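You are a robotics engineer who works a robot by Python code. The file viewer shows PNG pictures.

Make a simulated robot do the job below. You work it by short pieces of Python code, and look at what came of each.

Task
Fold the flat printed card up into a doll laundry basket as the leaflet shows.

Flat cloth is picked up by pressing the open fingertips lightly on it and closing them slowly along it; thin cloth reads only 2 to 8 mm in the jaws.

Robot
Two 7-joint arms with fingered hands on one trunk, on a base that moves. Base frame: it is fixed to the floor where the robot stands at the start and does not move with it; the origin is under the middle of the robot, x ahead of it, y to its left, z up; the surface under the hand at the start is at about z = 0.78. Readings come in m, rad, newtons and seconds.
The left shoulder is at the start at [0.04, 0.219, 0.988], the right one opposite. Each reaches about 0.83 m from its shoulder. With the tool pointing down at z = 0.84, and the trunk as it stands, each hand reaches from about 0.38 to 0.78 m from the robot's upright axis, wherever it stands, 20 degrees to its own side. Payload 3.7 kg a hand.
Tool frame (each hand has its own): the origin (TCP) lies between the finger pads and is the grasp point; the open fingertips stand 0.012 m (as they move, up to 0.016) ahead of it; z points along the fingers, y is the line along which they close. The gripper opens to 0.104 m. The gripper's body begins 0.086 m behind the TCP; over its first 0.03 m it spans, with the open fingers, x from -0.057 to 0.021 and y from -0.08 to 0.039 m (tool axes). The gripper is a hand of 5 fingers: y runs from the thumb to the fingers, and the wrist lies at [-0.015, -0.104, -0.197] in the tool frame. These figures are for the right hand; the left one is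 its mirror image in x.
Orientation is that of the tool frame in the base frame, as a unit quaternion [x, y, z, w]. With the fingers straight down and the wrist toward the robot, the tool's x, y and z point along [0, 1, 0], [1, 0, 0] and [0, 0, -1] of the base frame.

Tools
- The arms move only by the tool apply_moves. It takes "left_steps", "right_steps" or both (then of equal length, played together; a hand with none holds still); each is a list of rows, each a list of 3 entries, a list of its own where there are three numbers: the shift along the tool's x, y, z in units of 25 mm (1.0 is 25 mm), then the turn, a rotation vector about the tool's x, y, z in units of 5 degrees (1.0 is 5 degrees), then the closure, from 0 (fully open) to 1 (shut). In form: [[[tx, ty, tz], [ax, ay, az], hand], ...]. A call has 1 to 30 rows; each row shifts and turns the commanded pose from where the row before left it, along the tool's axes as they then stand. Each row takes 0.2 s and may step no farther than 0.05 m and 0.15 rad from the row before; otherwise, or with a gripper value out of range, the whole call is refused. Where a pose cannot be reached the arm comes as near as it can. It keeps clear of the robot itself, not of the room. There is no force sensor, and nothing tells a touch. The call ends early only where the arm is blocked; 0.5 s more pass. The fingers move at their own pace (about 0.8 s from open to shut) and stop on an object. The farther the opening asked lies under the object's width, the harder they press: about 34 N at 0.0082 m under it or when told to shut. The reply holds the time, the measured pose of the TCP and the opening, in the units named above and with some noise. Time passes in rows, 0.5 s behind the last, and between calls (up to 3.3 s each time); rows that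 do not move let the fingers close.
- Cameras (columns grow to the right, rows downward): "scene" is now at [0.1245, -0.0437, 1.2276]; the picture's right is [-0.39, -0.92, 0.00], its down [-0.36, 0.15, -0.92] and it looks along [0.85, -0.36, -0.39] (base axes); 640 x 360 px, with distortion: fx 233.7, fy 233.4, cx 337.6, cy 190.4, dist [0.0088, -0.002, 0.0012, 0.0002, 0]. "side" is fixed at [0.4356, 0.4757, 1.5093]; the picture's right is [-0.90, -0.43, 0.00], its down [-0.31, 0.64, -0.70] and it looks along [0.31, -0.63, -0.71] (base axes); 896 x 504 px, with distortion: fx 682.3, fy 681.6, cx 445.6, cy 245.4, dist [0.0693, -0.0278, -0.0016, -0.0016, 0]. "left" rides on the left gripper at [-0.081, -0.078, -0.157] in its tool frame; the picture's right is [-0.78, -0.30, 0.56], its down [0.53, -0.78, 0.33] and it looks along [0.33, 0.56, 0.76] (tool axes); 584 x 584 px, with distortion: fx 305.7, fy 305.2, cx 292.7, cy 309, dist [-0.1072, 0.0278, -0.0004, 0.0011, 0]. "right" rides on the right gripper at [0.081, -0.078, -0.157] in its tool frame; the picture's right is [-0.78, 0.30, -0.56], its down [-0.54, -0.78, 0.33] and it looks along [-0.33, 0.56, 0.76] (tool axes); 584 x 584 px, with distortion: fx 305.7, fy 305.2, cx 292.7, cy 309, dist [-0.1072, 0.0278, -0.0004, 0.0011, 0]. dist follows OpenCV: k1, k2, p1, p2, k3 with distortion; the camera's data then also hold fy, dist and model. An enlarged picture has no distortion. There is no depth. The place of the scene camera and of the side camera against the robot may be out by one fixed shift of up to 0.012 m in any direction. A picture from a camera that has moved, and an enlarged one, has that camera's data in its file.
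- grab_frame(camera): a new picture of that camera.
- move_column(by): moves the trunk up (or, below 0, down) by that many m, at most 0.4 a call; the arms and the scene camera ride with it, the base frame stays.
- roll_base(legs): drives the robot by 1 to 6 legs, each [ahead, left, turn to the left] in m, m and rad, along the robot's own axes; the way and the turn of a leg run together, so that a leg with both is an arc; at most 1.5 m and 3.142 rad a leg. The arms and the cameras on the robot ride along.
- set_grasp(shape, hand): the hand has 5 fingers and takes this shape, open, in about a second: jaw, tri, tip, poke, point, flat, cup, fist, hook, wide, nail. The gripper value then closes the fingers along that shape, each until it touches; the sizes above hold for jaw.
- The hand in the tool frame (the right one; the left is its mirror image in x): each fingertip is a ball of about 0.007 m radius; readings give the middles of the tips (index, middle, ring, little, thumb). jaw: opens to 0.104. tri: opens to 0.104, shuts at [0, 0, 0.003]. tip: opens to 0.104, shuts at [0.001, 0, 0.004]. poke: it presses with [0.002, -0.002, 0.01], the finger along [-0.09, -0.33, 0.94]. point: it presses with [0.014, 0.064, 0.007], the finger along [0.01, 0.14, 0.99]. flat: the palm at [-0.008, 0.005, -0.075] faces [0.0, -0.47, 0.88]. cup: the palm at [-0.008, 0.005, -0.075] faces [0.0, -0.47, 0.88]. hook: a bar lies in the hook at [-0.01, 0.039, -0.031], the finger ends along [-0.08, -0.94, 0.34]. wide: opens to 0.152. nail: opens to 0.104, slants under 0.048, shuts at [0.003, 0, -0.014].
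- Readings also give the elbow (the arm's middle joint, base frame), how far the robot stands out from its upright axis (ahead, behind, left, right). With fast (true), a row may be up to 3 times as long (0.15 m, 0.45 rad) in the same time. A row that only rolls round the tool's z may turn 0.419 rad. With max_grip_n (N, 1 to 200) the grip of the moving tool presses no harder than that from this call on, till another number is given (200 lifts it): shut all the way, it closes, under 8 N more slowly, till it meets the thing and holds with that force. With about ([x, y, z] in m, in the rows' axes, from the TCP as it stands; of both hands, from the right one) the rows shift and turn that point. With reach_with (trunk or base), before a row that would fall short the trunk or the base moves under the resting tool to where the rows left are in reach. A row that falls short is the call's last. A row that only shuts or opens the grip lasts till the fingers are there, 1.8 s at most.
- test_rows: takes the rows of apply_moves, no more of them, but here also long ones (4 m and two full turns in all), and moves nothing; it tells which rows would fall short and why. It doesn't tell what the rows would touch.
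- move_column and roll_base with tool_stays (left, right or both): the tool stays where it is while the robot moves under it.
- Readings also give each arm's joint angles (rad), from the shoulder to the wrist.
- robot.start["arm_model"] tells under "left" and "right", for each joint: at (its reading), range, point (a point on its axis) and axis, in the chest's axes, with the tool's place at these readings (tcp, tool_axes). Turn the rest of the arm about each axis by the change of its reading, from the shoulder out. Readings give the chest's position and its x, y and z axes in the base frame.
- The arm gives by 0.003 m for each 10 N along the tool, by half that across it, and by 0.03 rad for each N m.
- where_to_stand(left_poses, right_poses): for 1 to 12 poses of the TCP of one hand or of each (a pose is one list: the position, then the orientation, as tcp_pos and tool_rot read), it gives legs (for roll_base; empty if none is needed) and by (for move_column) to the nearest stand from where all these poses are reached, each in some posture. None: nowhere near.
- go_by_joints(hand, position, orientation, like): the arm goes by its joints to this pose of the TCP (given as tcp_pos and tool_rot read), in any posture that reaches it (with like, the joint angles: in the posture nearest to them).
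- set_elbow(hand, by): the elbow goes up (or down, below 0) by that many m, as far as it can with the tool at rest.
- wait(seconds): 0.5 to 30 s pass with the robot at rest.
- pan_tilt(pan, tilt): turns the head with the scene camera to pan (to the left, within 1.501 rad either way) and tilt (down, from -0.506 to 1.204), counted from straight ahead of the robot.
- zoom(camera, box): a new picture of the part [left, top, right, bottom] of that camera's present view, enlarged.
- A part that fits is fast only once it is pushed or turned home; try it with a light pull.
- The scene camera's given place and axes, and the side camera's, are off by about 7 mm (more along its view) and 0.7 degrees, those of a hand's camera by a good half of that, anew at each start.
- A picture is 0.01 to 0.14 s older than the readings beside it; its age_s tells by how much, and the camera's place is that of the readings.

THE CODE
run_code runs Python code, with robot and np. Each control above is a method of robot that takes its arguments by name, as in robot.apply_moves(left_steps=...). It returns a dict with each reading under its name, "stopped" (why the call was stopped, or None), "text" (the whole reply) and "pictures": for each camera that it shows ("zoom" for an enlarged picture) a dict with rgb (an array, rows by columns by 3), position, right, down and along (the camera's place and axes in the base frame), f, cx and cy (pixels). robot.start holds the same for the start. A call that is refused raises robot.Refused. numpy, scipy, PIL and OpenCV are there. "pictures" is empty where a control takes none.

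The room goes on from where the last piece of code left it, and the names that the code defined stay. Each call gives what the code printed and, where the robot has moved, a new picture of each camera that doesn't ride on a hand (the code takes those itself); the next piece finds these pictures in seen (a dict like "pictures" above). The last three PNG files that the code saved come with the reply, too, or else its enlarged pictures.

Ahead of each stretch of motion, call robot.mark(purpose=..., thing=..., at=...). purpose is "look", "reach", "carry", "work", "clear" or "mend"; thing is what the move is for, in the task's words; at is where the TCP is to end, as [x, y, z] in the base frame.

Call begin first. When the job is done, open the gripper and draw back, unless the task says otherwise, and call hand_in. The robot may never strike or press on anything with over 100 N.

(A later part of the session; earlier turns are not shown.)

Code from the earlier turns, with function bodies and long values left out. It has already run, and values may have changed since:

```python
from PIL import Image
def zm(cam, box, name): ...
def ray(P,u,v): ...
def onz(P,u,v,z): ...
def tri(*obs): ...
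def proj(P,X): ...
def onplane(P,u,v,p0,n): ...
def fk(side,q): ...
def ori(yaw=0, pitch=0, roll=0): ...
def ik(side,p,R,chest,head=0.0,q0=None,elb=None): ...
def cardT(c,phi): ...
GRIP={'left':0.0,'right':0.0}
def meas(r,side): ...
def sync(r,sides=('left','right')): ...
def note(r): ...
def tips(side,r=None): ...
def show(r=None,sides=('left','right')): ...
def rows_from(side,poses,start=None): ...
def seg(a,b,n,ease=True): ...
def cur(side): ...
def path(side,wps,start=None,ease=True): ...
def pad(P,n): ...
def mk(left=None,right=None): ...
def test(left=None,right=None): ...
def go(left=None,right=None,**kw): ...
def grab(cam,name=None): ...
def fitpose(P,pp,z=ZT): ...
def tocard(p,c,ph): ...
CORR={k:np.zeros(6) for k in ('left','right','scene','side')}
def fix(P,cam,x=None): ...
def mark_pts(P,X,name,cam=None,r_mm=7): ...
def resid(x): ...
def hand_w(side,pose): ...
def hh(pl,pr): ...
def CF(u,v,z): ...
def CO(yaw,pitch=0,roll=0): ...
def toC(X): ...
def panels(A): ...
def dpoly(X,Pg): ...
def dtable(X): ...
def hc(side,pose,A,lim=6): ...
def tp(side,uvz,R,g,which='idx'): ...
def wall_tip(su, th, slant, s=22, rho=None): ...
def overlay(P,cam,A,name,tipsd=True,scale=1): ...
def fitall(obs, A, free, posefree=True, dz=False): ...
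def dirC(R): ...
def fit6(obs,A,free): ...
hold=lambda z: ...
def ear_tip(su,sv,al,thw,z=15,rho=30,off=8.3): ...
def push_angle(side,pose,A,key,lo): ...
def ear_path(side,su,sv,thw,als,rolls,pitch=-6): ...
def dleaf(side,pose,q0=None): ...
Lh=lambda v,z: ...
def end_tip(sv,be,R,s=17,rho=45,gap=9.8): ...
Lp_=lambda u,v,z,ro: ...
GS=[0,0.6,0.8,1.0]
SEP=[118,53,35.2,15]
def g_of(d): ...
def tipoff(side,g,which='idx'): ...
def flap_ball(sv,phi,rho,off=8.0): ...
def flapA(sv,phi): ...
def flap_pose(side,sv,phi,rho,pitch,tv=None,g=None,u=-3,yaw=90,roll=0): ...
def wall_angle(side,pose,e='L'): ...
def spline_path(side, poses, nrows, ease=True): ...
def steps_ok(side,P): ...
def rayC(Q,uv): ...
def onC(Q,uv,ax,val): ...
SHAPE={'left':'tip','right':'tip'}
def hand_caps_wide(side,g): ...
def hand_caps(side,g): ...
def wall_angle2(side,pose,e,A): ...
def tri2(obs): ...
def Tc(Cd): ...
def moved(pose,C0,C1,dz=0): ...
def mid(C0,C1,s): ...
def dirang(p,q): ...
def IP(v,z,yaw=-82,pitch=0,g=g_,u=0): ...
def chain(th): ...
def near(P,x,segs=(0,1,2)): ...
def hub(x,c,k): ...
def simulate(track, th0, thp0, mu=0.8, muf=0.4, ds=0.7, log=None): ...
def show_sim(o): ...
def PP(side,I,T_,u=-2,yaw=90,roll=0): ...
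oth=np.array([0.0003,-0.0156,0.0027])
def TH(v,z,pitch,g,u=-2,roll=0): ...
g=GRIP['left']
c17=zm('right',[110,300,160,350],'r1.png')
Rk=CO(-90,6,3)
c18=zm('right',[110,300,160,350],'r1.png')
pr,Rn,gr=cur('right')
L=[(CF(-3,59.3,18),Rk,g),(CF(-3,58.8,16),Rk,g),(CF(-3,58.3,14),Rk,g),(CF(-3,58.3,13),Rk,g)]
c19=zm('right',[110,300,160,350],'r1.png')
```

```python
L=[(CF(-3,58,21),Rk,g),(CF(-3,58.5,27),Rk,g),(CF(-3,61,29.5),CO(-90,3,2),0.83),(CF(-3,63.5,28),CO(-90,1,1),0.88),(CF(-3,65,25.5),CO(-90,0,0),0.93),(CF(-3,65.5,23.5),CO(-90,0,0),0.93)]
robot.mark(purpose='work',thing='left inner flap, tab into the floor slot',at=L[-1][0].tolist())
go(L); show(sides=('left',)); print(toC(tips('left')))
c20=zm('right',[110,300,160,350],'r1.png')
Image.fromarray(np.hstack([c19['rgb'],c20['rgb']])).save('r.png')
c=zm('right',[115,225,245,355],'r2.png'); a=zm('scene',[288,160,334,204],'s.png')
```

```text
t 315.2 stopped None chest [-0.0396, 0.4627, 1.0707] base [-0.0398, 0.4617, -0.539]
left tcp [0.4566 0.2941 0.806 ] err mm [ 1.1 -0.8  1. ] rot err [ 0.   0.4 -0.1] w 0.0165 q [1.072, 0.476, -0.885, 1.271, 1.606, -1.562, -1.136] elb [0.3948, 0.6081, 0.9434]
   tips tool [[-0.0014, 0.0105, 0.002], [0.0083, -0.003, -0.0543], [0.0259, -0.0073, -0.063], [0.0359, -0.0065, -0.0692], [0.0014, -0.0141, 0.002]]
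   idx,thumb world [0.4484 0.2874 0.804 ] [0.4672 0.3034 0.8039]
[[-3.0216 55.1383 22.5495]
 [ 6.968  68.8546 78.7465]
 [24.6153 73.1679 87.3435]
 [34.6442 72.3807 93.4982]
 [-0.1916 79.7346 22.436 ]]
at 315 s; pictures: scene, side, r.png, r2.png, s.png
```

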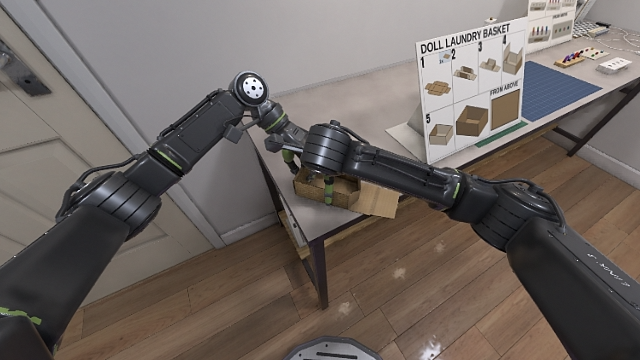

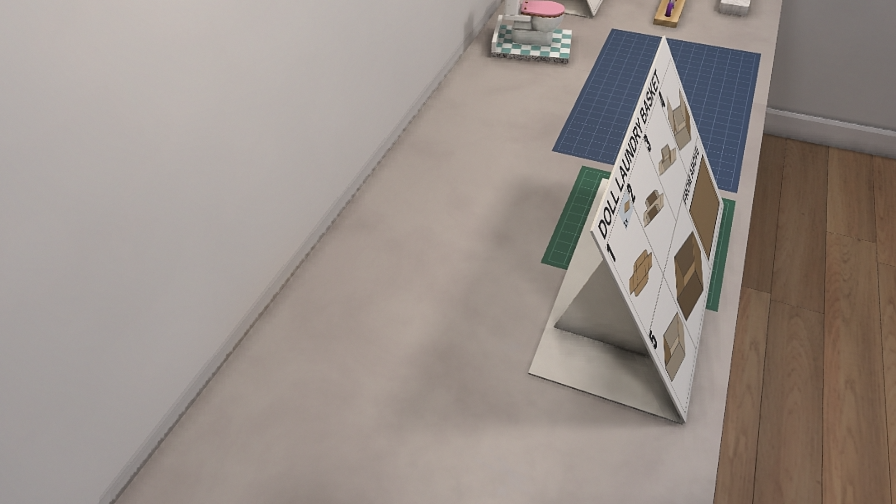

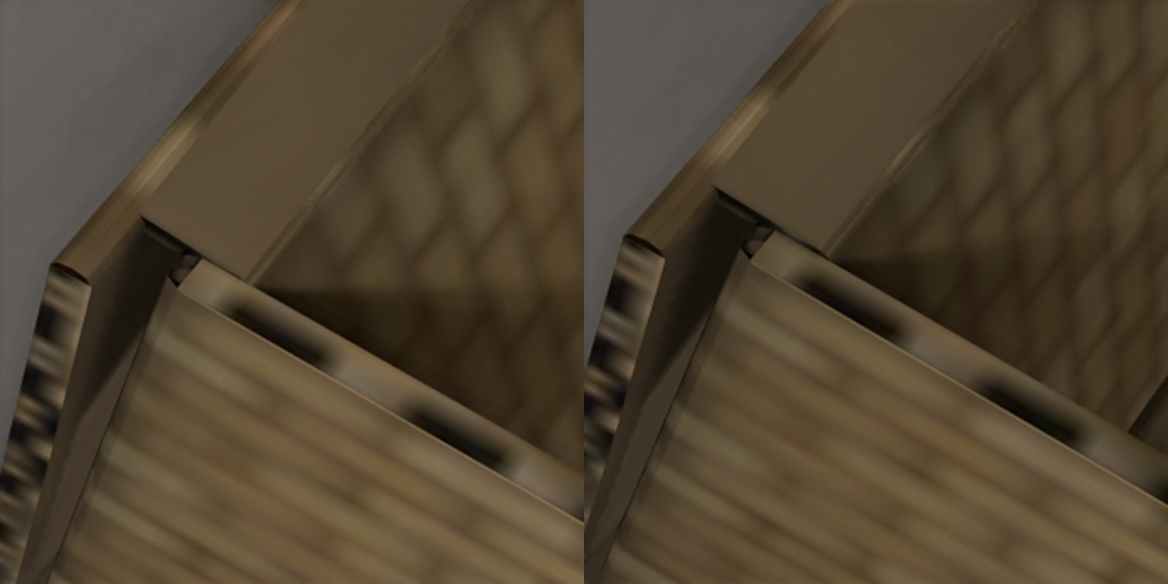

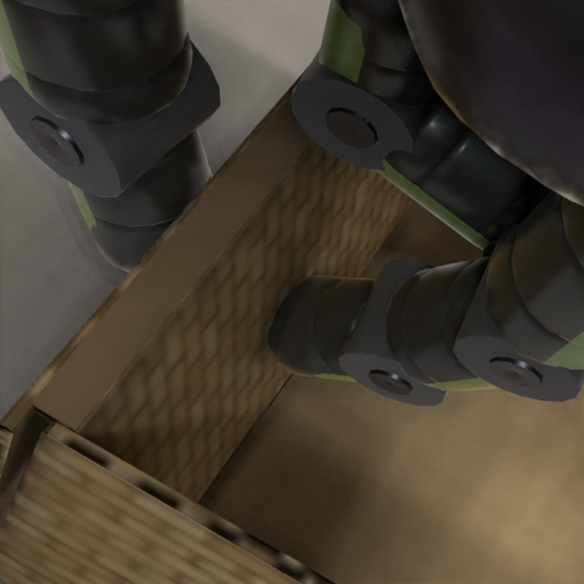

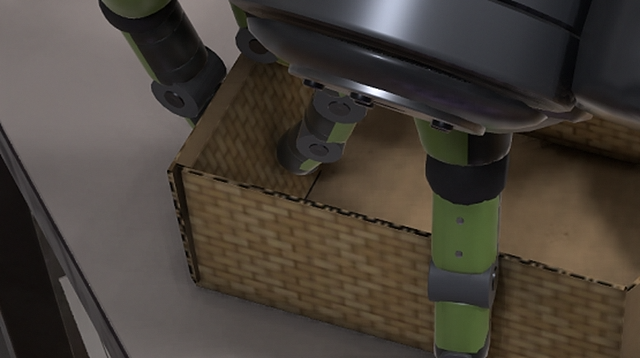

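```python
pr,Rn,gr=cur('right')
go(None,[(pr,Rn,0.28)])
c21=zm('right',[110,300,160,350],'r1.png'); show(sides=('left',))
go([(CF(-3,66.5,23),CO(-90,0,0),0.95),(CF(-3,67.5,22),CO(-90,0,0),0.95),(CF(-3,67.5,22),CO(-90,0,0),0.95)],max_grip_n=22); show(sides=('left',)); print(toC(tips('left')))
c22=zm('right',[100,295,150,345],'r1.png')
Image.fromarray(np.hstack([c21['rgb'],c22['rgb']])).save('r.png')
c=zm('right',[105,225,235,355],'r2.png'); a=zm('scene',[288,160,334,204],'s.png')
```

```text
t 317.6 stopped None chest [-0.0395, 0.4626, 1.0707] base [-0.0398, 0.4617, -0.539]
left tcp [0.4567 0.2945 0.8051] err mm [ 1.2 -0.4  0.1] rot err [ 0.2  0.4 -0.1] w 0.0148 q [1.072, 0.476, -0.887, 1.272, 1.604, -1.562, -1.136] elb [0.3948, 0.6081, 0.9434]
   tips tool [[-0.0026, 0.0054, 0.0007], [0.0077, -0.0022, -0.0598], [0.0241, -0.0046, -0.0655], [0.037, -0.0056, -0.0702], [-0.0008, -0.0098, 0.0012]]
   idx,thumb world [0.4511 0.2923 0.8044] [0.4628 0.3022 0.8039]
t 318.7 stopped None chest [-0.0399, 0.4626, 1.0707] base [-0.0398, 0.4617, -0.539]
left tcp [0.4587 0.2939 0.8053] err mm [ 1.9 -2.5  1.8] rot err [ 0.1  0.5 -0.1] w 0.0086 q [1.072, 0.478, -0.883, 1.265, 1.607, -1.564, -1.143] elb [0.3936, 0.6073, 0.9457]
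   tips tool [[-0.0018, 0.0052, 0.0017], [0.0077, -0.0022, -0.0598], [0.0241, -0.0046, -0.0655], [0.037, -0.0056, -0.0702], [-0.0011, -0.0093, 0.0008]]
   idx,thumb world [0.4538 0.2913 0.8036] [0.4642 0.3014 0.8045]
[[-1.7446 61.7247 22.1371]
 [ 8.1772 69.4073 83.5358]
 [24.618  71.814  89.114 ]
 [37.5505 72.8204 93.7225]
 [-1.0209 76.228  22.9628]]
at 319 s; pictures: scene, side, r.png, r2.png, s.png
```

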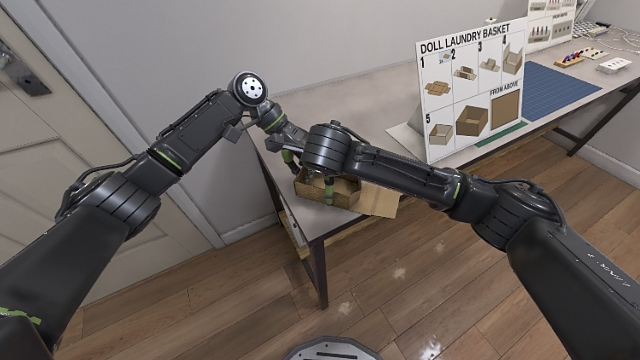

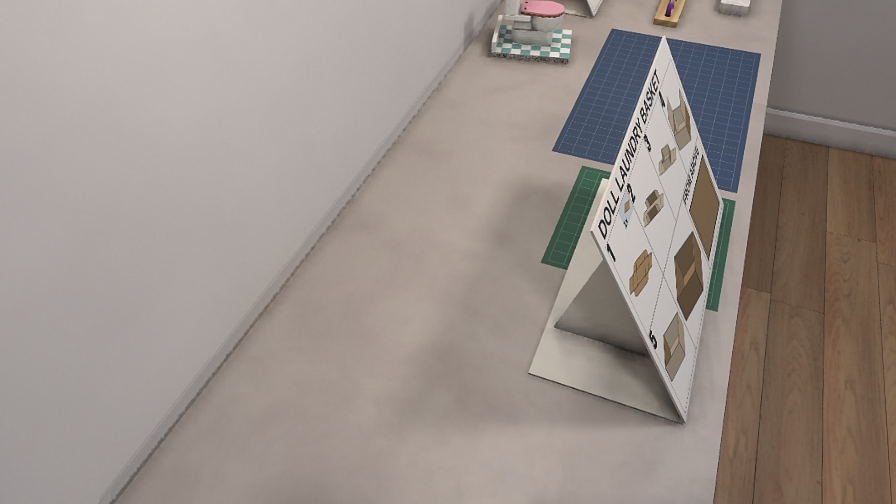

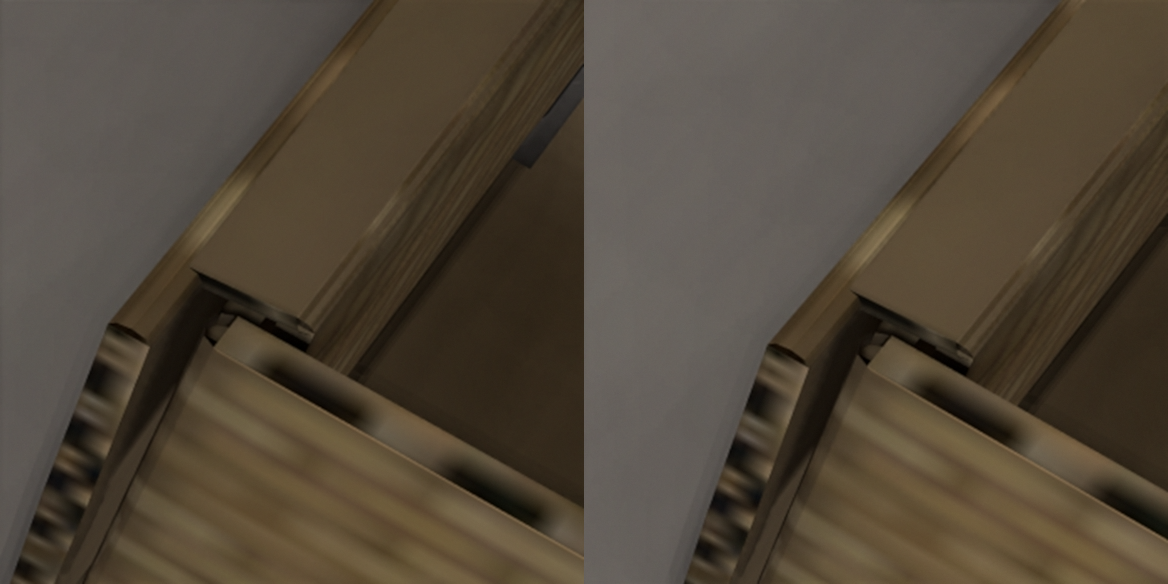

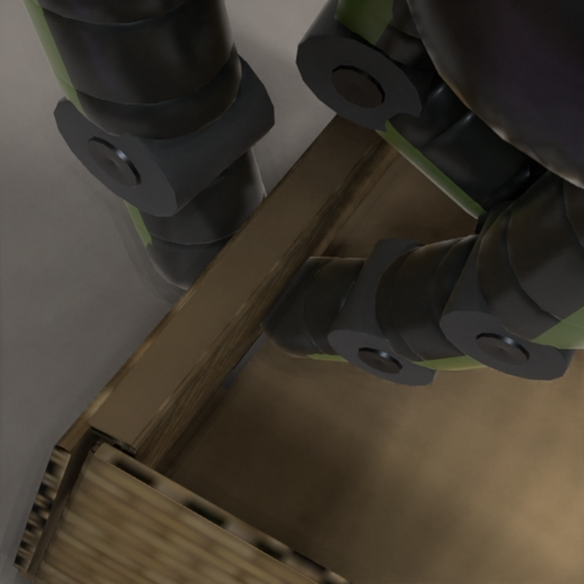

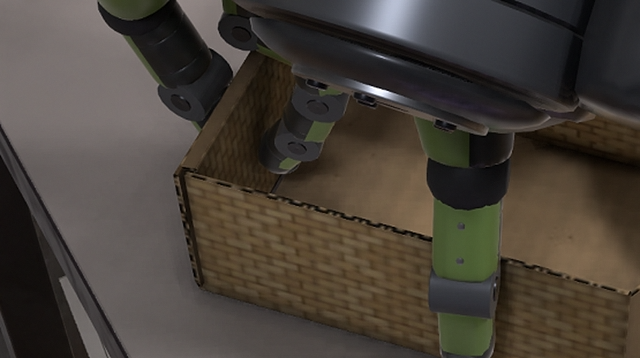

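```python
Rz_=CO(-90,0,0)
L=[(CF(-3,66.5,22.5),Rz_,0.88),(CF(-3,66.5,24),Rz_,0.8),(CF(-3,66.5,30),Rz_,0.7),(CF(-3,66.5,38),Rz_,0.62)]
robot.mark(purpose='clear',thing='left end wall of the card',at=L[-1][0].tolist())
go(L); show(); print(toC(tips('left')[[0,4]]))
c23=zm('right',[100,295,150,345],'r1.png')
note(robot.wait(seconds=6))
c24=zm('right',[100,295,150,345],'r1.png')
Image.fromarray(np.hstack([c23['rgb'],c24['rgb']])).save('r.png')
c=zm('right',[105,225,235,355],'r2.png'); a=zm('scene',[288,160,334,204],'s.png')
```

```text
t 320.0 stopped None chest [-0.0395, 0.4626, 1.0707] base [-0.0398, 0.4617, -0.539]
left tcp [0.4579 0.2962 0.8197] err mm [1.7 0.5 0.2] rot err [ 0.2  0.4 -0.1] w 0.0371 q [1.093, 0.482, -0.874, 1.281, 1.616, -1.587, -1.119] elb [0.3961, 0.6069, 0.9501]
   tips tool [[-0.001, 0.0262, 0.0037], [0.0074, -0.0032, -0.0499], [0.0245, -0.0056, -0.0605], [0.0364, -0.0067, -0.0652], [0.0007, -0.0263, 0.0026]]
   idx,thumb world [0.4393 0.2778 0.8161] [0.4764 0.3149 0.817 ]
right tcp [0.399  0.2313 0.8138] err mm [-1.3  0.9 -0.4] rot err [-0.1  0.2 -0. ] w 0.1112 q [1.154, 0.145, -1.302, 1.696, 0.476, -1.805, 1.489] elb [0.115, 0.0798, 0.9475]
   tips tool [[0.0065, 0.0617, 0.0013], [-0.0111, 0.0625, 0.0034], [-0.0274, 0.062, -0.0007], [-0.0426, 0.0608, -0.0209], [-0.0006, -0.0624, -0.0004]]
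   idx,thumb world [0.4486 0.194  0.8144] [0.3529 0.2734 0.8123]
[[-3.1401 41.8576 34.5845]
 [-1.3677 94.3584 35.5176]]
at 326 s; pictures: scene, side, r.png, r2.png, s.png
```

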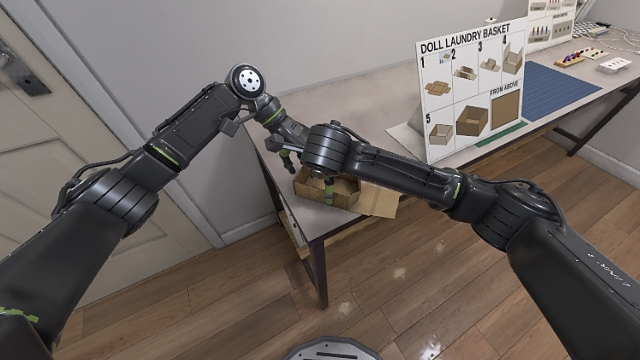

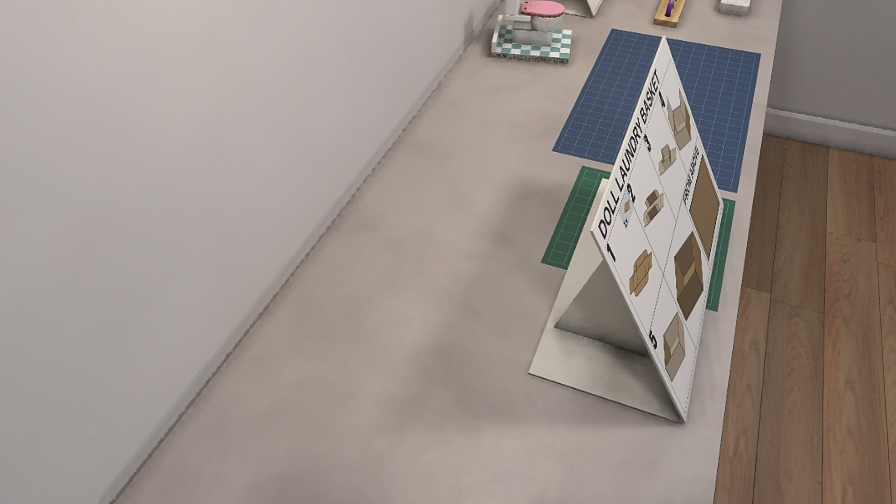

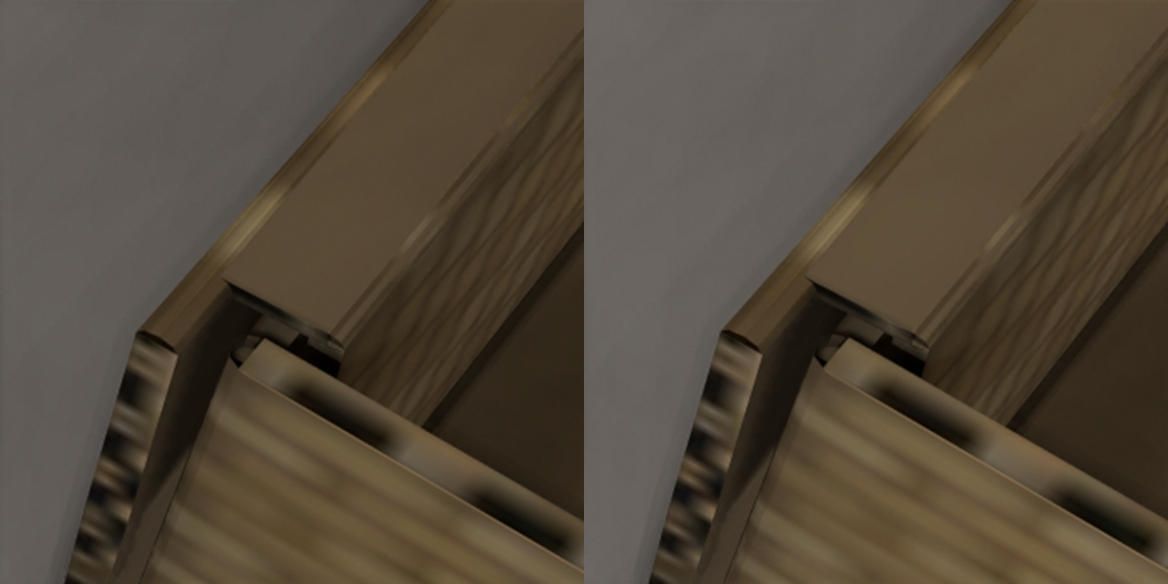

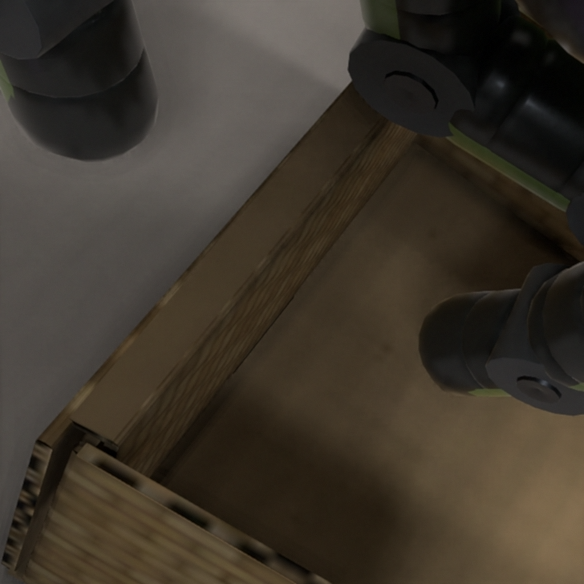

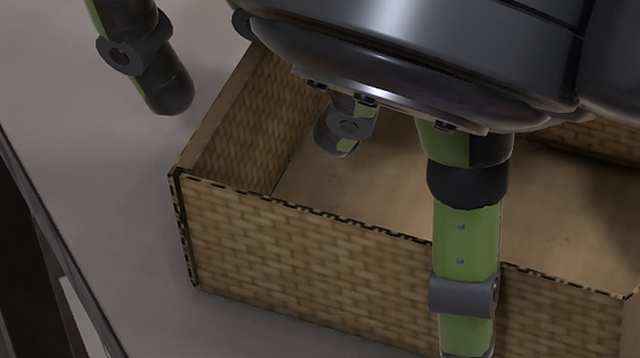

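```python
show()
S0=zm('scene',[240,130,420,260],'s0.png')
R0=robot.grab_frame(camera='right')['pictures']['right']; Image.fromarray(R0['rgb']).save('r0.png')
L0=robot.grab_frame(camera='left')['pictures']['left']; Image.fromarray(L0['rgb']).save('l0.png')
```

```text
t 326.0 stopped None chest [-0.0395, 0.4626, 1.0707] base [-0.0398, 0.4617, -0.539]
left tcp [0.458  0.296  0.8194] err mm [ 1.8  0.3 -0.1] rot err [ 0.2  0.4 -0.1] w 0.0399 q [1.093, 0.482, -0.874, 1.279, 1.614, -1.587, -1.119] elb [0.3961, 0.6069, 0.9501]
   tips tool [[-0.001, 0.0262, 0.0037], [0.0081, -0.0038, -0.0483], [0.0248, -0.0072, -0.0547], [0.0365, -0.0074, -0.0625], [0.0003, -0.0289, 0.0027]]
   idx,thumb world [0.4394 0.2776 0.8158] [0.4779 0.3169 0.8166]
right tcp [0.399  0.2313 0.8138] err mm [-1.3  0.9 -0.4] rot err [-0.1  0.2 -0. ] w 0.1112 q [1.154, 0.145, -1.302, 1.696, 0.476, -1.805, 1.489] elb [0.115, 0.0798, 0.9475]
   tips tool [[0.0065, 0.0617, 0.0013], [-0.0111, 0.0625, 0.0034], [-0.0274, 0.062, -0.0007], [-0.0426, 0.0608, -0.0209], [-0.0006, -0.0624, -0.0004]]
   idx,thumb world [0.4486 0.194  0.8144] [0.3529 0.2734 0.8123]
at 326 s; pictures: s0.png, r0.png, l0.png
```

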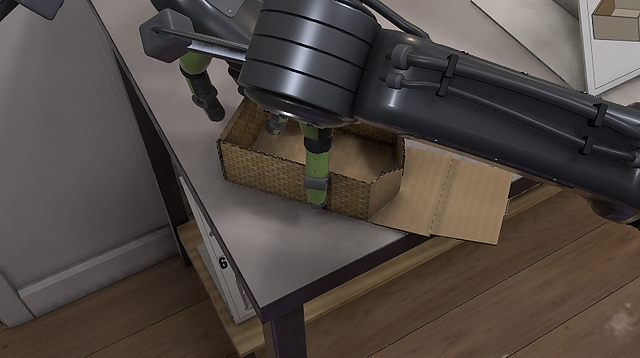

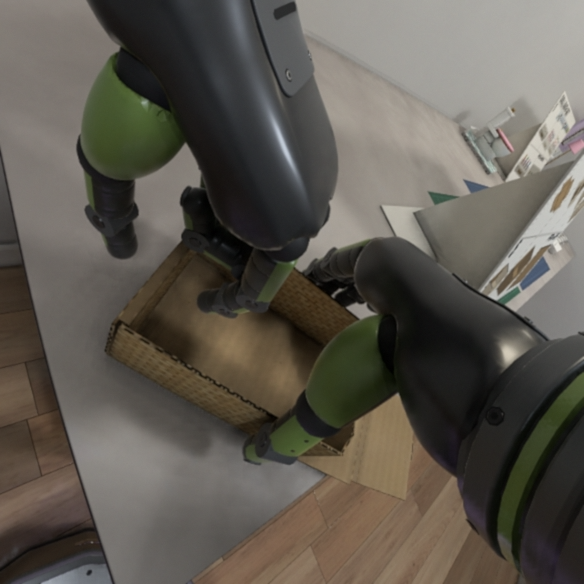

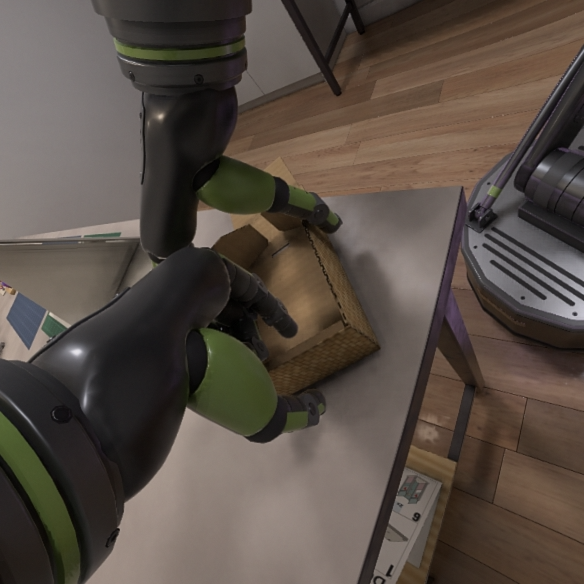

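```python
print(GS,SEP)
S1=zm('scene',[325,160,395,210],'s1.png')
R1=zm('right',[270,370,440,520],'r1.png')
A17=dict(n=90,f=90,eL=87,sL=90,pL=92,nL=90,fL=90,nR=69,fR=74,eR=2)
overlay(S1,'scene',A17,'s1o.png',tipsd=False)
```

```text
[0, 0.6, 0.8, 1.0] [118, 53, 35.2, 15]
at 326 s; pictures: s1.png, r1.png, s1o.png
```

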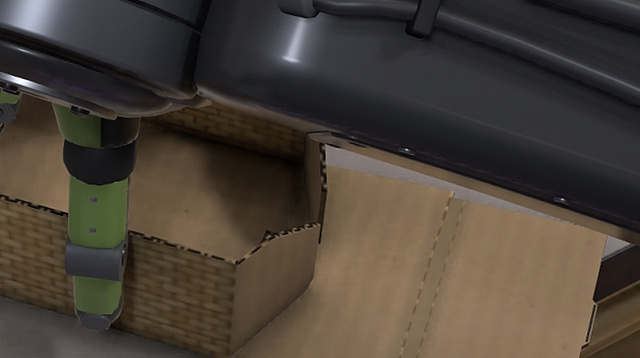

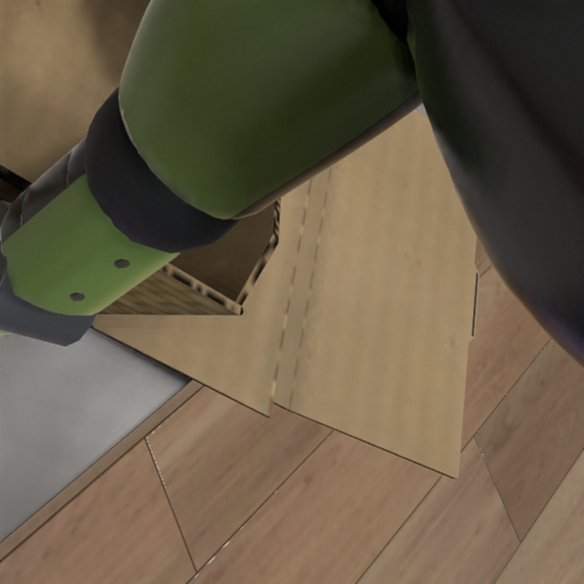

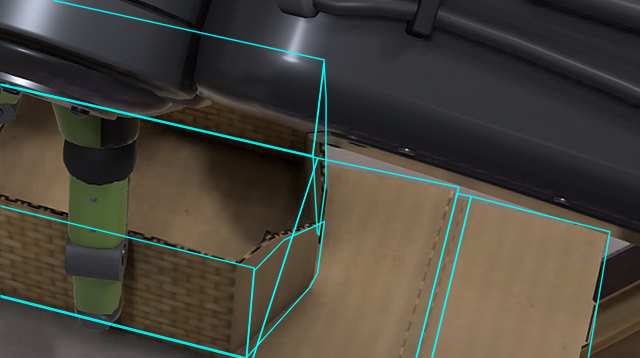

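```python
R2=zm('right',[90,220,230,360],'r2.png')
S2=zm('scene',[290,160,400,225],'s2.png')
L2=zm('left',[200,150,400,410],'l2.png')
```

```text
at 326 s; pictures: r2.png, s2.png, l2.png
```

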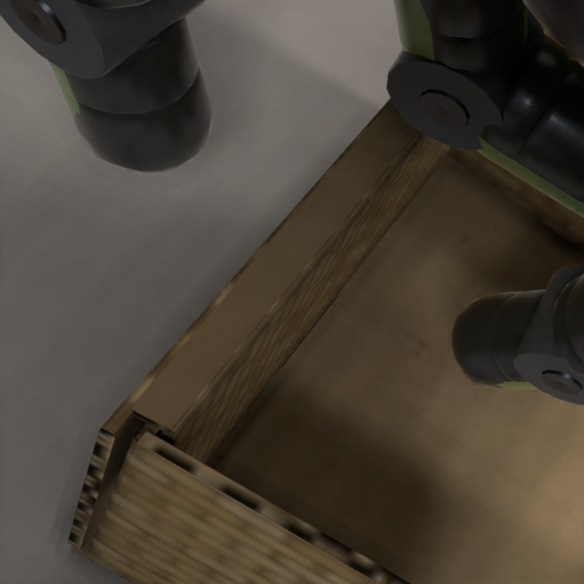

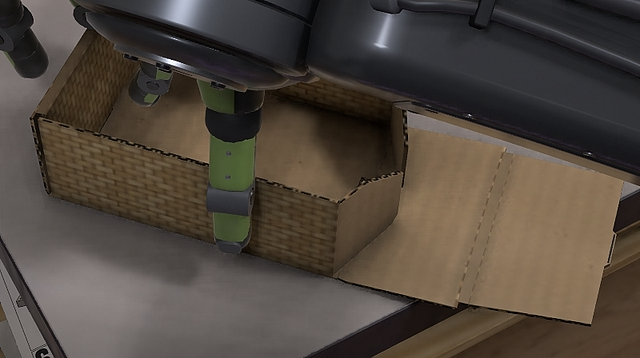

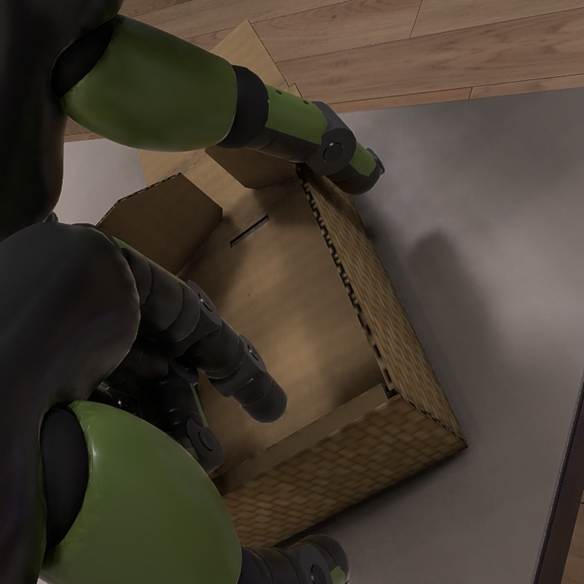

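```python
obs=[('scene',S2,'n',3,(338,203)),('scene',S2,'n',0,(334,275)),('scene',S2,'eR',3,(456,306)),('scene',S2,'pR',3,(591,324)),('scene',S2,'pR',2,(624,182)),('scene',S2,'eR',2,(506,148)),('scene',S2,'floor',3,(49,194)),
('right',R1,'pR',3,(458,477)),('right',R1,'eR',3,(270,416)),('right',R1,'n',3,(242,313)),('right',R2,'n',2,(140,436)),('right',R2,'floor',3,(72,543)),
('left',L2,'floor',3,(466,446)),('left',L2,'pR',3,(247,20))]
C,B=fitall(obs,A17,['n','eR'])
C2,B2=fitall(obs,A17,['n','eR','pR'])
print(CORR)
```

```text
pose [413.9368 248.3145 -45.8074] {'n': 91.9, 'eR': 6.7} res [-0.4  2.3 -1.4  3.  -1.1  1.4 -1.5  1.4 -0.7 -0.1 -0.5  0.5  1.1  1.4  0.5 -0.3  0.6 -0.9 -1.9 -1.4  0.7 -0.   1.8  0.8 -1.3  0.4 -2.6  1. ]
pose [413.9131 248.3377 -45.8185] {'n': 92.0, 'eR': 7.4, 'pR': -1.6} res [-0.4  2.3 -1.5  3.  -1.1  1.1 -1.5  1.5 -0.7  0.  -0.4  0.1  1.   1.4  0.4 -0.3  1.  -0.8 -1.9 -1.4  0.7 -0.1  1.8  0.8 -1.2  0.4 -2.4  1. ]
{'left': array([-0.0002,  0.0019, -0.002 ,  0.0002, -0.0045,  0.0025]), 'right': array([ 0.0024,  0.0067, -0.0059, -0.004 , -0.0084,  0.0042]), 'scene': array([ 0.0101, -0.0021,  0.0243,  0.0128,  0.0039, -0.0088]), 'side': array([ 0.0021,  0.001 ,  0.0024,  0.0059, -0.0014, -0.0027])}
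at 326 s; pictures: none, as the robot has not moved
```

```python
CARD=[np.array([0.4139,0.2483]),-45.8]
A17.update(n=91,eR=7)
print(toC(cur('left')[0]),toC(cur('right')[0]))
```

```text
[-4.5066 63.3282 38.    ] [  3.3513 -22.2292  32.7   ]
at 326 s; pictures: none, as the robot has not moved
```

```python
l0=cur('left'); r0=cur('right')
up=np.array([0,0,1.])
Lp=[l0,(l0[0]+up*0.020,l0[1],0.62),(l0[0]+up*0.042,l0[1],0.55),(CF(-2,52,88),CO(-60,0,0),0.35),(CF(1,21,80),CO(0,2,0),0.0)]
Rpre=tp('right',(-20,-198,6),CO(90,30,0),0.0)
Rp=[r0,(r0[0]+up*0.004,r0[1],0.14),(CF(3,-30,52),CO(3,2,0),0.08),(CF(0,-75,85),CO(22,5,0),0.12),(CF(-12,-180,72),CO(68,18,0),0.3),(CF(-19,-240,15),CO(87,27,0),0.32),(Rpre[0],Rpre[1],0.32)]
N=22
PR=spline_path('right',Rp,N); PL=spline_path('left',Lp,N)
print(steps_ok('left',PL),steps_ok('right',PR))
for a,b in zip(PL,PR):
    print(np.round(toC(a[0])),np.round(toC(b[0])),hh(a,b),hc('left',a,A17),hc('right',b,A17),dleaf('right',b)[0],dleaf('left',a)[0])
print(robot.test_rows(**mk(PL,PR))['text'])
```

```text
[0.011 0.106] [0.019 0.138]
[-5. 63. 44.] [  3. -22.  35.] (21, 'mid', 'palm') {} {'n': ('th2', 3.9)} 176 261
[-5. 63. 51.] [  3. -24.  42.] (22, 'mid', 'palm') {} {} 170 261
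[-5. 63. 59.] [  3. -30.  53.] (29, 'mid', 'palm') {} {} 164 260
[-5. 63. 70.] [  3. -39.  63.] (36, 'mid', 'palm') {} {} 160 259
[-5. 63. 79.] [  2. -50.  73.] (46, 'mid', 'palm') {} {} 156 258
[-4. 63. 82.] [  1. -63.  82.] (59, 'idx1', 'palm') {} {} 152 259
[-4. 61. 85.] [ -0. -77.  85.] (68, 'idx1', 'idx1') {} {} 149 259
[-3. 58. 87.] [ -2. -93.  84.] (71, 'idx1', 'idx2') {} {} 147 258
[-3. 55. 88.] [  -4. -110.   83.] (74, 'idx2', 'idx3') {} {} 146 258
[-2. 52. 88.] [  -6. -129.   81.] (81, 'idx2', 'idx3') {} {} 147 258
[-2. 49. 88.] [  -8. -147.   79.] (93, 'idx2', 'idx3') {} {} 148 260
[-1. 46. 88.] [ -10. -164.   76.] (108, 'idx2', 'idx3') {} {} 150 256
[-1. 43. 88.] [ -12. -180.   72.] (124, 'idx2', 'idx3') {} {} 153 252
[-0. 40. 87.] [ -14. -195.   66.] (141, 'idx2', 'idx3') {} {} 153 249
[-0. 37. 87.] [ -15. -209.   56.] (158, 'idx2', 'idx3') {} {} 153 247
[ 0. 35. 86.] [ -17. -221.   43.] (174, 'idx3', 'mid3') {} {} 153 245
[ 0. 32. 85.] [ -18. -231.   31.] (187, 'idx3', 'ring3') {} {} 153 244
[ 1. 29. 84.] [ -19. -238.   19.] (197, 'idx3', 'ring3') {} {} 153 243
[ 1. 27. 83.] [ -19. -243.    8.] (205, 'idx3', 'ring3') {} {} 152 243
[ 1. 25. 82.] [ -20. -246.   -3.] (212, 'idx3', 'ring3') {} {} 150 243
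[ 1. 23. 81.] [ -20. -248.  -13.] (217, 'th3', 'idx3') {} {} 148 243
[ 1. 21. 80.] [ -20. -249.  -21.] (216, 'th3', 'idx3') {} {} 146 243
every row is in reach
left fingertips at the last pose, as now bent (base frame): [[0.449, 0.243, 0.859], [0.432, 0.271, 0.91], [0.442, 0.285, 0.917], [0.449, 0.294, 0.924], [0.411, 0.282, 0.858]]
right fingertips at the last pose, as now bent (base frame): [[0.255, 0.132, 0.79], [0.267, 0.12, 0.789], [0.277, 0.107, 0.791], [0.28, 0.088, 0.808], [0.182, 0.052, 0.728]]
at 326 s; pictures: scene, side
```

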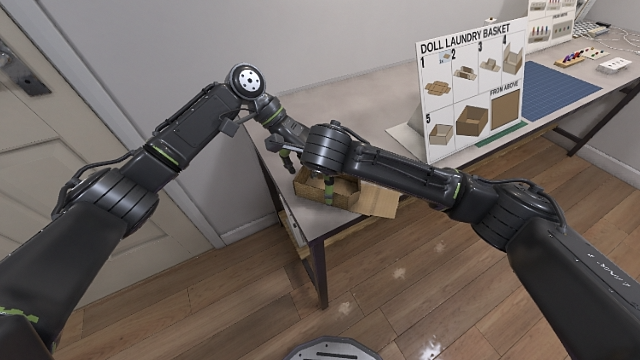

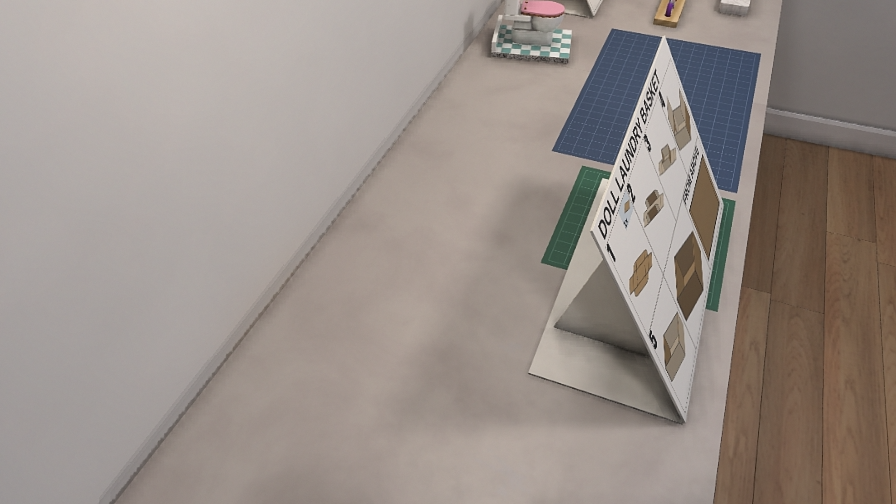

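```python
robot.mark(purpose='reach',thing='right end wall of the card (left hand goes to steady the side walls)',at=[float(x) for x in PR[-1][0]])
r=go(PL,PR)
r=note(robot.set_grasp(shape='wide',hand='left')); SHAPE['left']='wide'; GRIP['left']=0.0
r=note(robot.set_grasp(shape='tip',hand='right')); SHAPE['right']='tip'; GRIP['right']=0.0
show()
S3=zm('scene',[280,150,410,230],'s3.png')
R3=robot.grab_frame(camera='right')['pictures']['right']; Image.fromarray(R3['rgb']).save('r3.png')
L3=robot.grab_frame(camera='left')['pictures']['left']; Image.fromarray(L3['rgb']).save('l3.png')
```

```text
t 333.3 stopped None chest [-0.0431, 0.4623, 1.0719] base [-0.0398, 0.4617, -0.539]
left tcp [0.4304 0.2622 0.8612] err mm [ 0.7 -0.  -0.3] rot err [ 0.2  0.2 -0.1] w 0.1516 q [1.033, 0.503, -0.955, 1.934, 0.682, -1.58, 0.817] elb [0.3934, 0.6185, 0.9333]
   tips tool [[-0.0054, 0.0818, -0.015], [0.0115, 0.0828, -0.0122], [0.0275, 0.0839, -0.0175], [0.0465, 0.0778, -0.0381], [-0.0002, -0.0834, -0.0154]]
   idx,thumb world [0.483  0.2    0.8787] [0.372  0.3223 0.8741]
right tcp [0.2199 0.0902 0.7596] err mm [-1.4  1.3 -0.6] rot err [0.1 0.1 0. ] w 0.0977 q [0.646, 1.154, -1.037, 1.752, 2.429, -0.73, -1.517] elb [-0.1851, -0.0351, 0.9618]
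   tips tool [[-0.0004, 0.0583, 0.0033], [-0.0084, -0.0044, -0.0431], [-0.024, -0.0066, -0.052], [-0.0372, -0.0091, -0.0538], [-0.0003, -0.0599, 0.0023]]
   idx,thumb world [0.2576 0.1262 0.7859] [0.1837 0.0547 0.7276]
at 334 s; pictures: scene, side, s3.png, r3.png, l3.png
```

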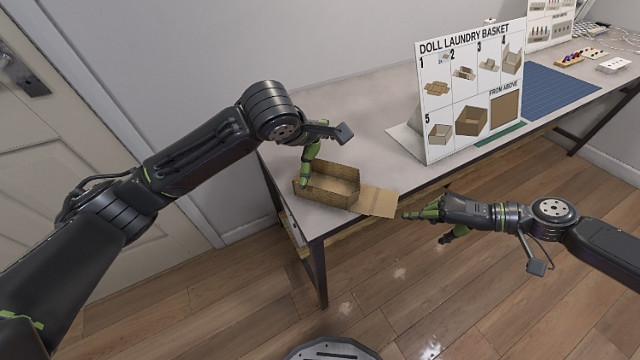

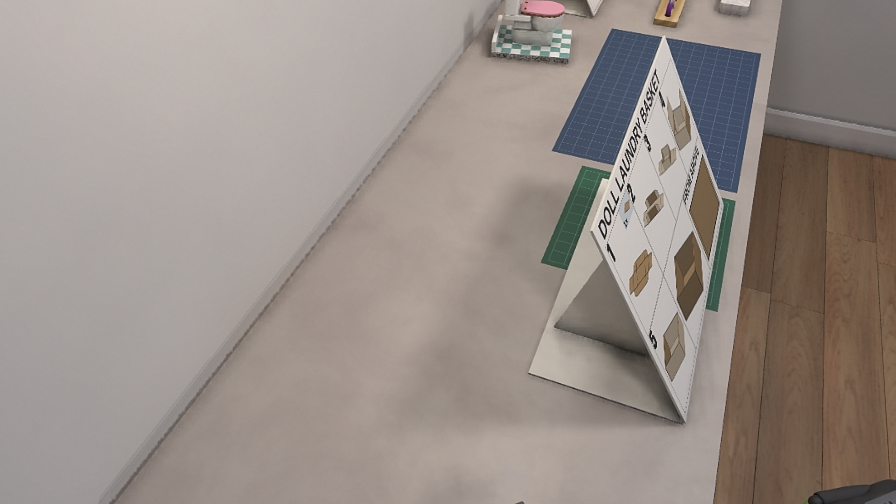

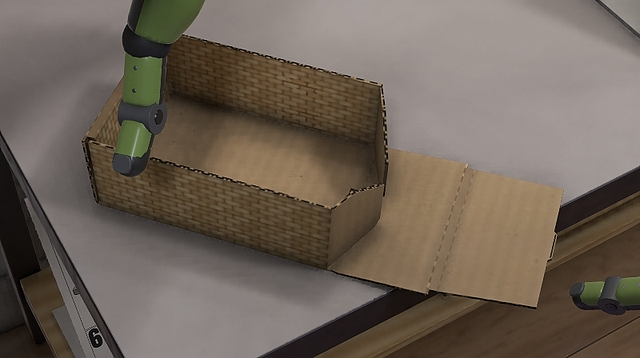

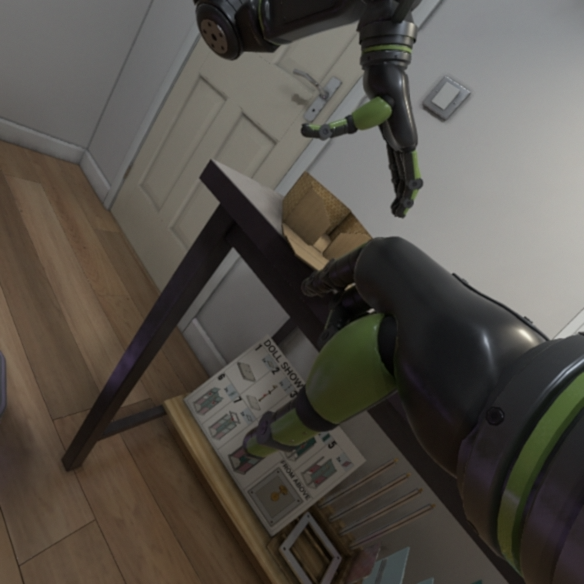

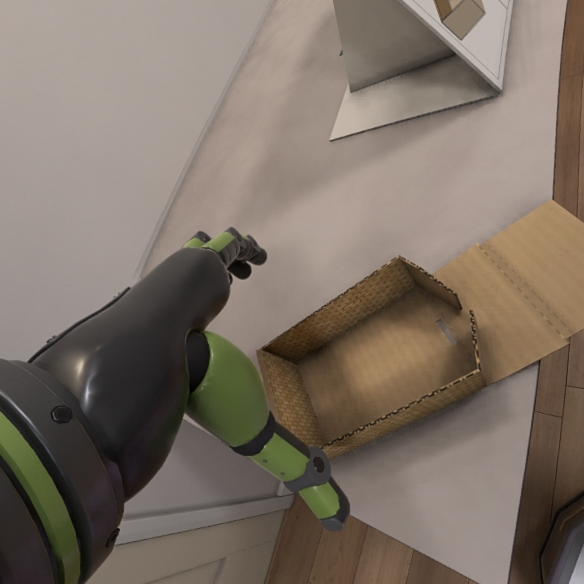

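```python
L4=zm('left',[240,220,500,480],'l4.png')
L5=zm('left',[400,190,584,400],'l5.png')
R4=zm('right',[265,160,385,280],'r4.png')
```

```text
at 337 s; pictures: l4.png, l5.png, r4.png
```

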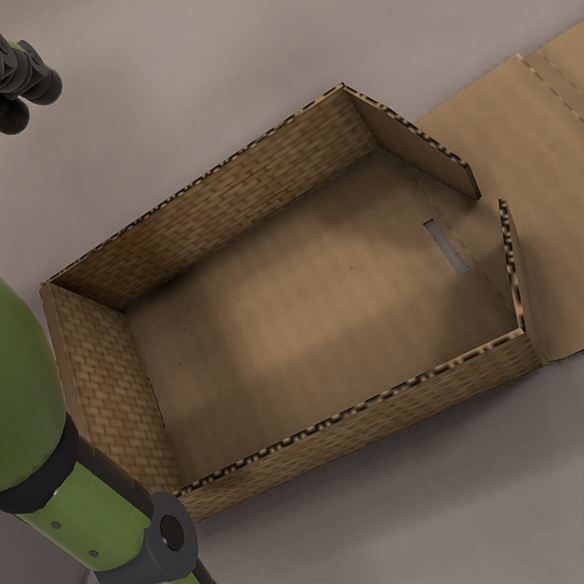

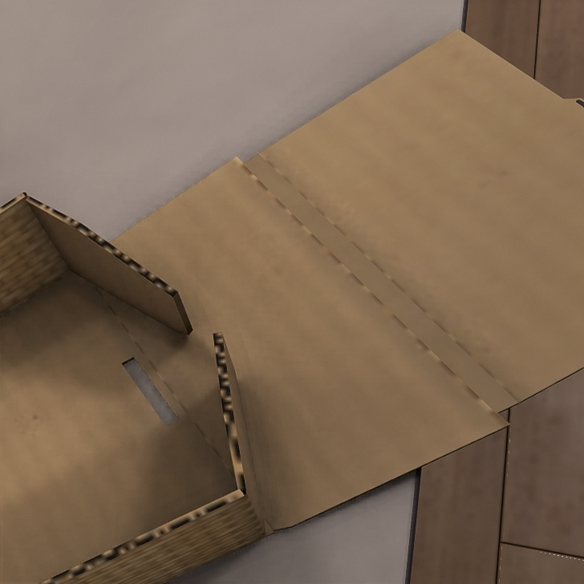

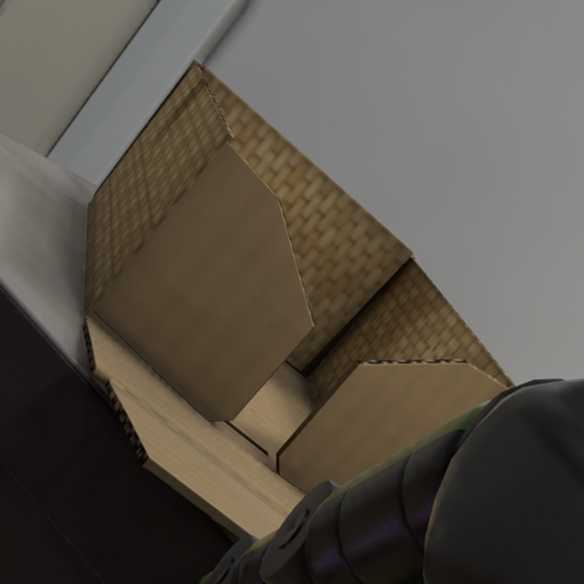

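```python
obsL=[('left',L4,'f',3,(343,85)),('left',L4,'n',3,(523,332)),('left',L4,'f',2,(50,281)),('left',L4,'n',0,(541,364)),('left',L4,'fR',3,(468,166)),('left',L4,'nR',3,(503,200)),
('left',L5,'eR',2,(238,157)),('left',L5,'eR',3,(508,425)),('left',L5,'pR',2,(459,30))]
obsS=[('scene',S3,'n',3,(332,209)),('scene',S3,'n',0,(328,268)),('scene',S3,'f',3,(381,84)),('scene',S3,'eR',3,(428,293)),('scene',S3,'pR',3,(537,307)),('scene',S3,'pR',2,(563,189)),('scene',S3,'eR',2,(466,164)),('scene',S3,'floor',3,(97,202)),('scene',S3,'n',2,(88,139))]
obsR=[('right',R4,'n',3,(230,141)),('right',R4,'n',0,(93,314)),('right',R4,'pR',3,(146,465)),('right',R4,'eR',3,(94,373)),('right',R4,'n',2,(197,65)),('right',R4,'nR',3,(312,326)),('right',R4,'fR',3,(359,362))]
fitall(obsL,A17,['n','f','eR','nR','fR'])
fitall(obsS,A17,['n','f','eR'])
C,B=fitall(obsL+obsS+obsR,A17,['n','f','eR','nR','fR'])
```

```text
pose [414.0535 247.6865 -46.1591] {'n': 91.3, 'f': 92.6, 'eR': 6.3, 'nR': 66.4, 'fR': 68.1} res [ 1.1 -0.1  0.2 -0.5  0.3 -0.4  0.5  1.  -0.2 -0.2  0.2  1.1 -0.2 -0.3 -0.9 -0.5 -0.2  0.2]
pose [416.0914 247.3357 -45.2819] {'n': 92.7, 'f': 90.5, 'eR': 5.3} res [-0.1 -0.2 -0.7  0.6  0.5  0.2 -1.1 -0.7 -1.7 -0.2 -1.2  0.4  0.2 -0.9  1.8  0.4  2.4  1.8]
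pose [413.9985 248.2867 -45.9679] {'n': 90.4, 'f': 91.0, 'eR': 7.0, 'nR': 66.5, 'fR': 70.2} res [ 0.  -0.5  0.8  0.7 -0.2 -0.7  0.4  1.4 -2.4  0.4  0.2  1.7 -1.  -0.2 -1.2 -0.5 -1.2 -0.4 -1.4  3.5 -1.4  2.9  0.9  2.8 -1.7  1.4 -1.9  1.6 -0.3
  1.8  0.8  1.1  1.4  1.5  1.2  4.2 -0.6  2.4 -0.8  2.9  2.  -0.6  2.7  0.3  0.2  4.8 -0.7  2.3  0.5  4.2]
at 337 s; pictures: none, as the robot has not moved
```

```python
CARD=[np.array([0.4143,0.2479]),-46.0]
A17.update(n=91,f=91.5,eR=6.5,nR=66,fR=69)
RH=CO(0,2,0)
PL=spline_path('left',[cur('left'),(CF(0.5,21,60),RH,0.03),(CF(0.5,21,44),RH,0.08)],5,ease=False)
for z,g in ((41,0.14),(38,0.19),(35.5,0.235),(33.5,0.27),(32,0.30),(32,0.32)): PL.append((CF(0.5,21,z),RH,g))
PR=spline_path('right',[cur('right'),tp('right',(-20,-190,-3),CO(90,30,0),0.0),tp('right',(-20,-178,-8),CO(90,30,0),0.0)],len(PL))
for a,b in zip(PL,PR): print(np.round(toC(a[0])),a[2],hc('left',a,A17),hc('right',b,A17,10))
print(steps_ok('left',PL),steps_ok('right',PR))
robot.mark(purpose='reach',thing='side walls of the basket (hold) and underside of the right flap',at=[float(x) for x in PL[-1][0]])
r=go(PL,PR,max_grip_n=6); show()
S3=zm('scene',[280,150,410,230],'s3.png')
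L3=robot.grab_frame(camera='left')['pictures']['left']; Image.fromarray(L3['rgb']).save('l3.png')
R4=zm('right',[250,150,400,300],'r4.png')
```

```text
[ 0. 21. 73.] 0.007218700325731694 {} {}
[ 0. 21. 66.] 0.018972831074803548 {} {}
[ 0. 21. 58.] 0.0335071736688087 {} {}
[ 0. 21. 51.] 0.05401765090225178 {} {}
[ 0. 21. 44.] 0.08 {} {}
[ 0. 21. 41.] 0.14 {} {}
[ 0. 21. 38.] 0.19 {} {}
[ 0. 21. 35.] 0.235 {'n': ('th2', 1.8), 'f': ('mid2', 5.0)} {}
[ 0. 21. 33.] 0.27 {'n': ('th2', -1.5), 'f': ('mid2', 1.6)} {}
[ 0. 21. 32.] 0.3 {'n': ('th2', -3.9), 'f': ('mid2', -0.9)} {'pR': ('idx3', 9.0)}
[ 0. 21. 32.] 0.32 {'n': ('th2', -5.1), 'f': ('mid2', -2.2), 'fL': ('lit3', 5.7), 'eL': ('lit3', 4.9), 'sL': ('lit3', 5.9), 'pL': ('lit3', 5.9)} {'pR': ('idx3', 8.0)}
[0.007 0.001] [0.003 0.001]
t 339.5 stopped None chest [-0.0431, 0.4624, 1.072] base [-0.0398, 0.4617, -0.539]
left tcp [0.4328 0.2626 0.8142] err mm [3.  0.5 0.7] rot err [0.2 0.2 0.2] w 0.105 q [0.955, 0.522, -1.012, 1.913, 0.604, -1.473, 0.831] elb [0.3824, 0.631, 0.9169]
   tips tool [[-0.0067, 0.0575, 0.0029], [0.0111, 0.0572, 0.0043], [0.0265, 0.0557, -0.0003], [0.0424, 0.0505, -0.0163], [0.0004, -0.0588, 0.0011]]
   idx,thumb world [0.4681 0.2166 0.813 ] [0.3922 0.305  0.8113]
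right tcp [0.2334 0.103  0.7464] err mm [-2.1 -0.1  0.2] rot err [ 0.1 -0.   0. ] w 0.0969 q [0.648, 1.094, -1.058, 1.735, 2.382, -0.696, -1.497] elb [-0.1685, -0.0358, 0.9499]
   tips tool [[-0.0001, 0.0566, 0.0035], [-0.0088, -0.0038, -0.0465], [-0.0247, -0.008, -0.0549], [-0.036, -0.0078, -0.062], [0.0003, -0.0589, 0.0024]]
   idx,thumb world [0.2699 0.1382 0.7717] [0.1974 0.0686 0.7148]
at 340 s; pictures: scene, side, s3.png, l3.png, r4.png
```

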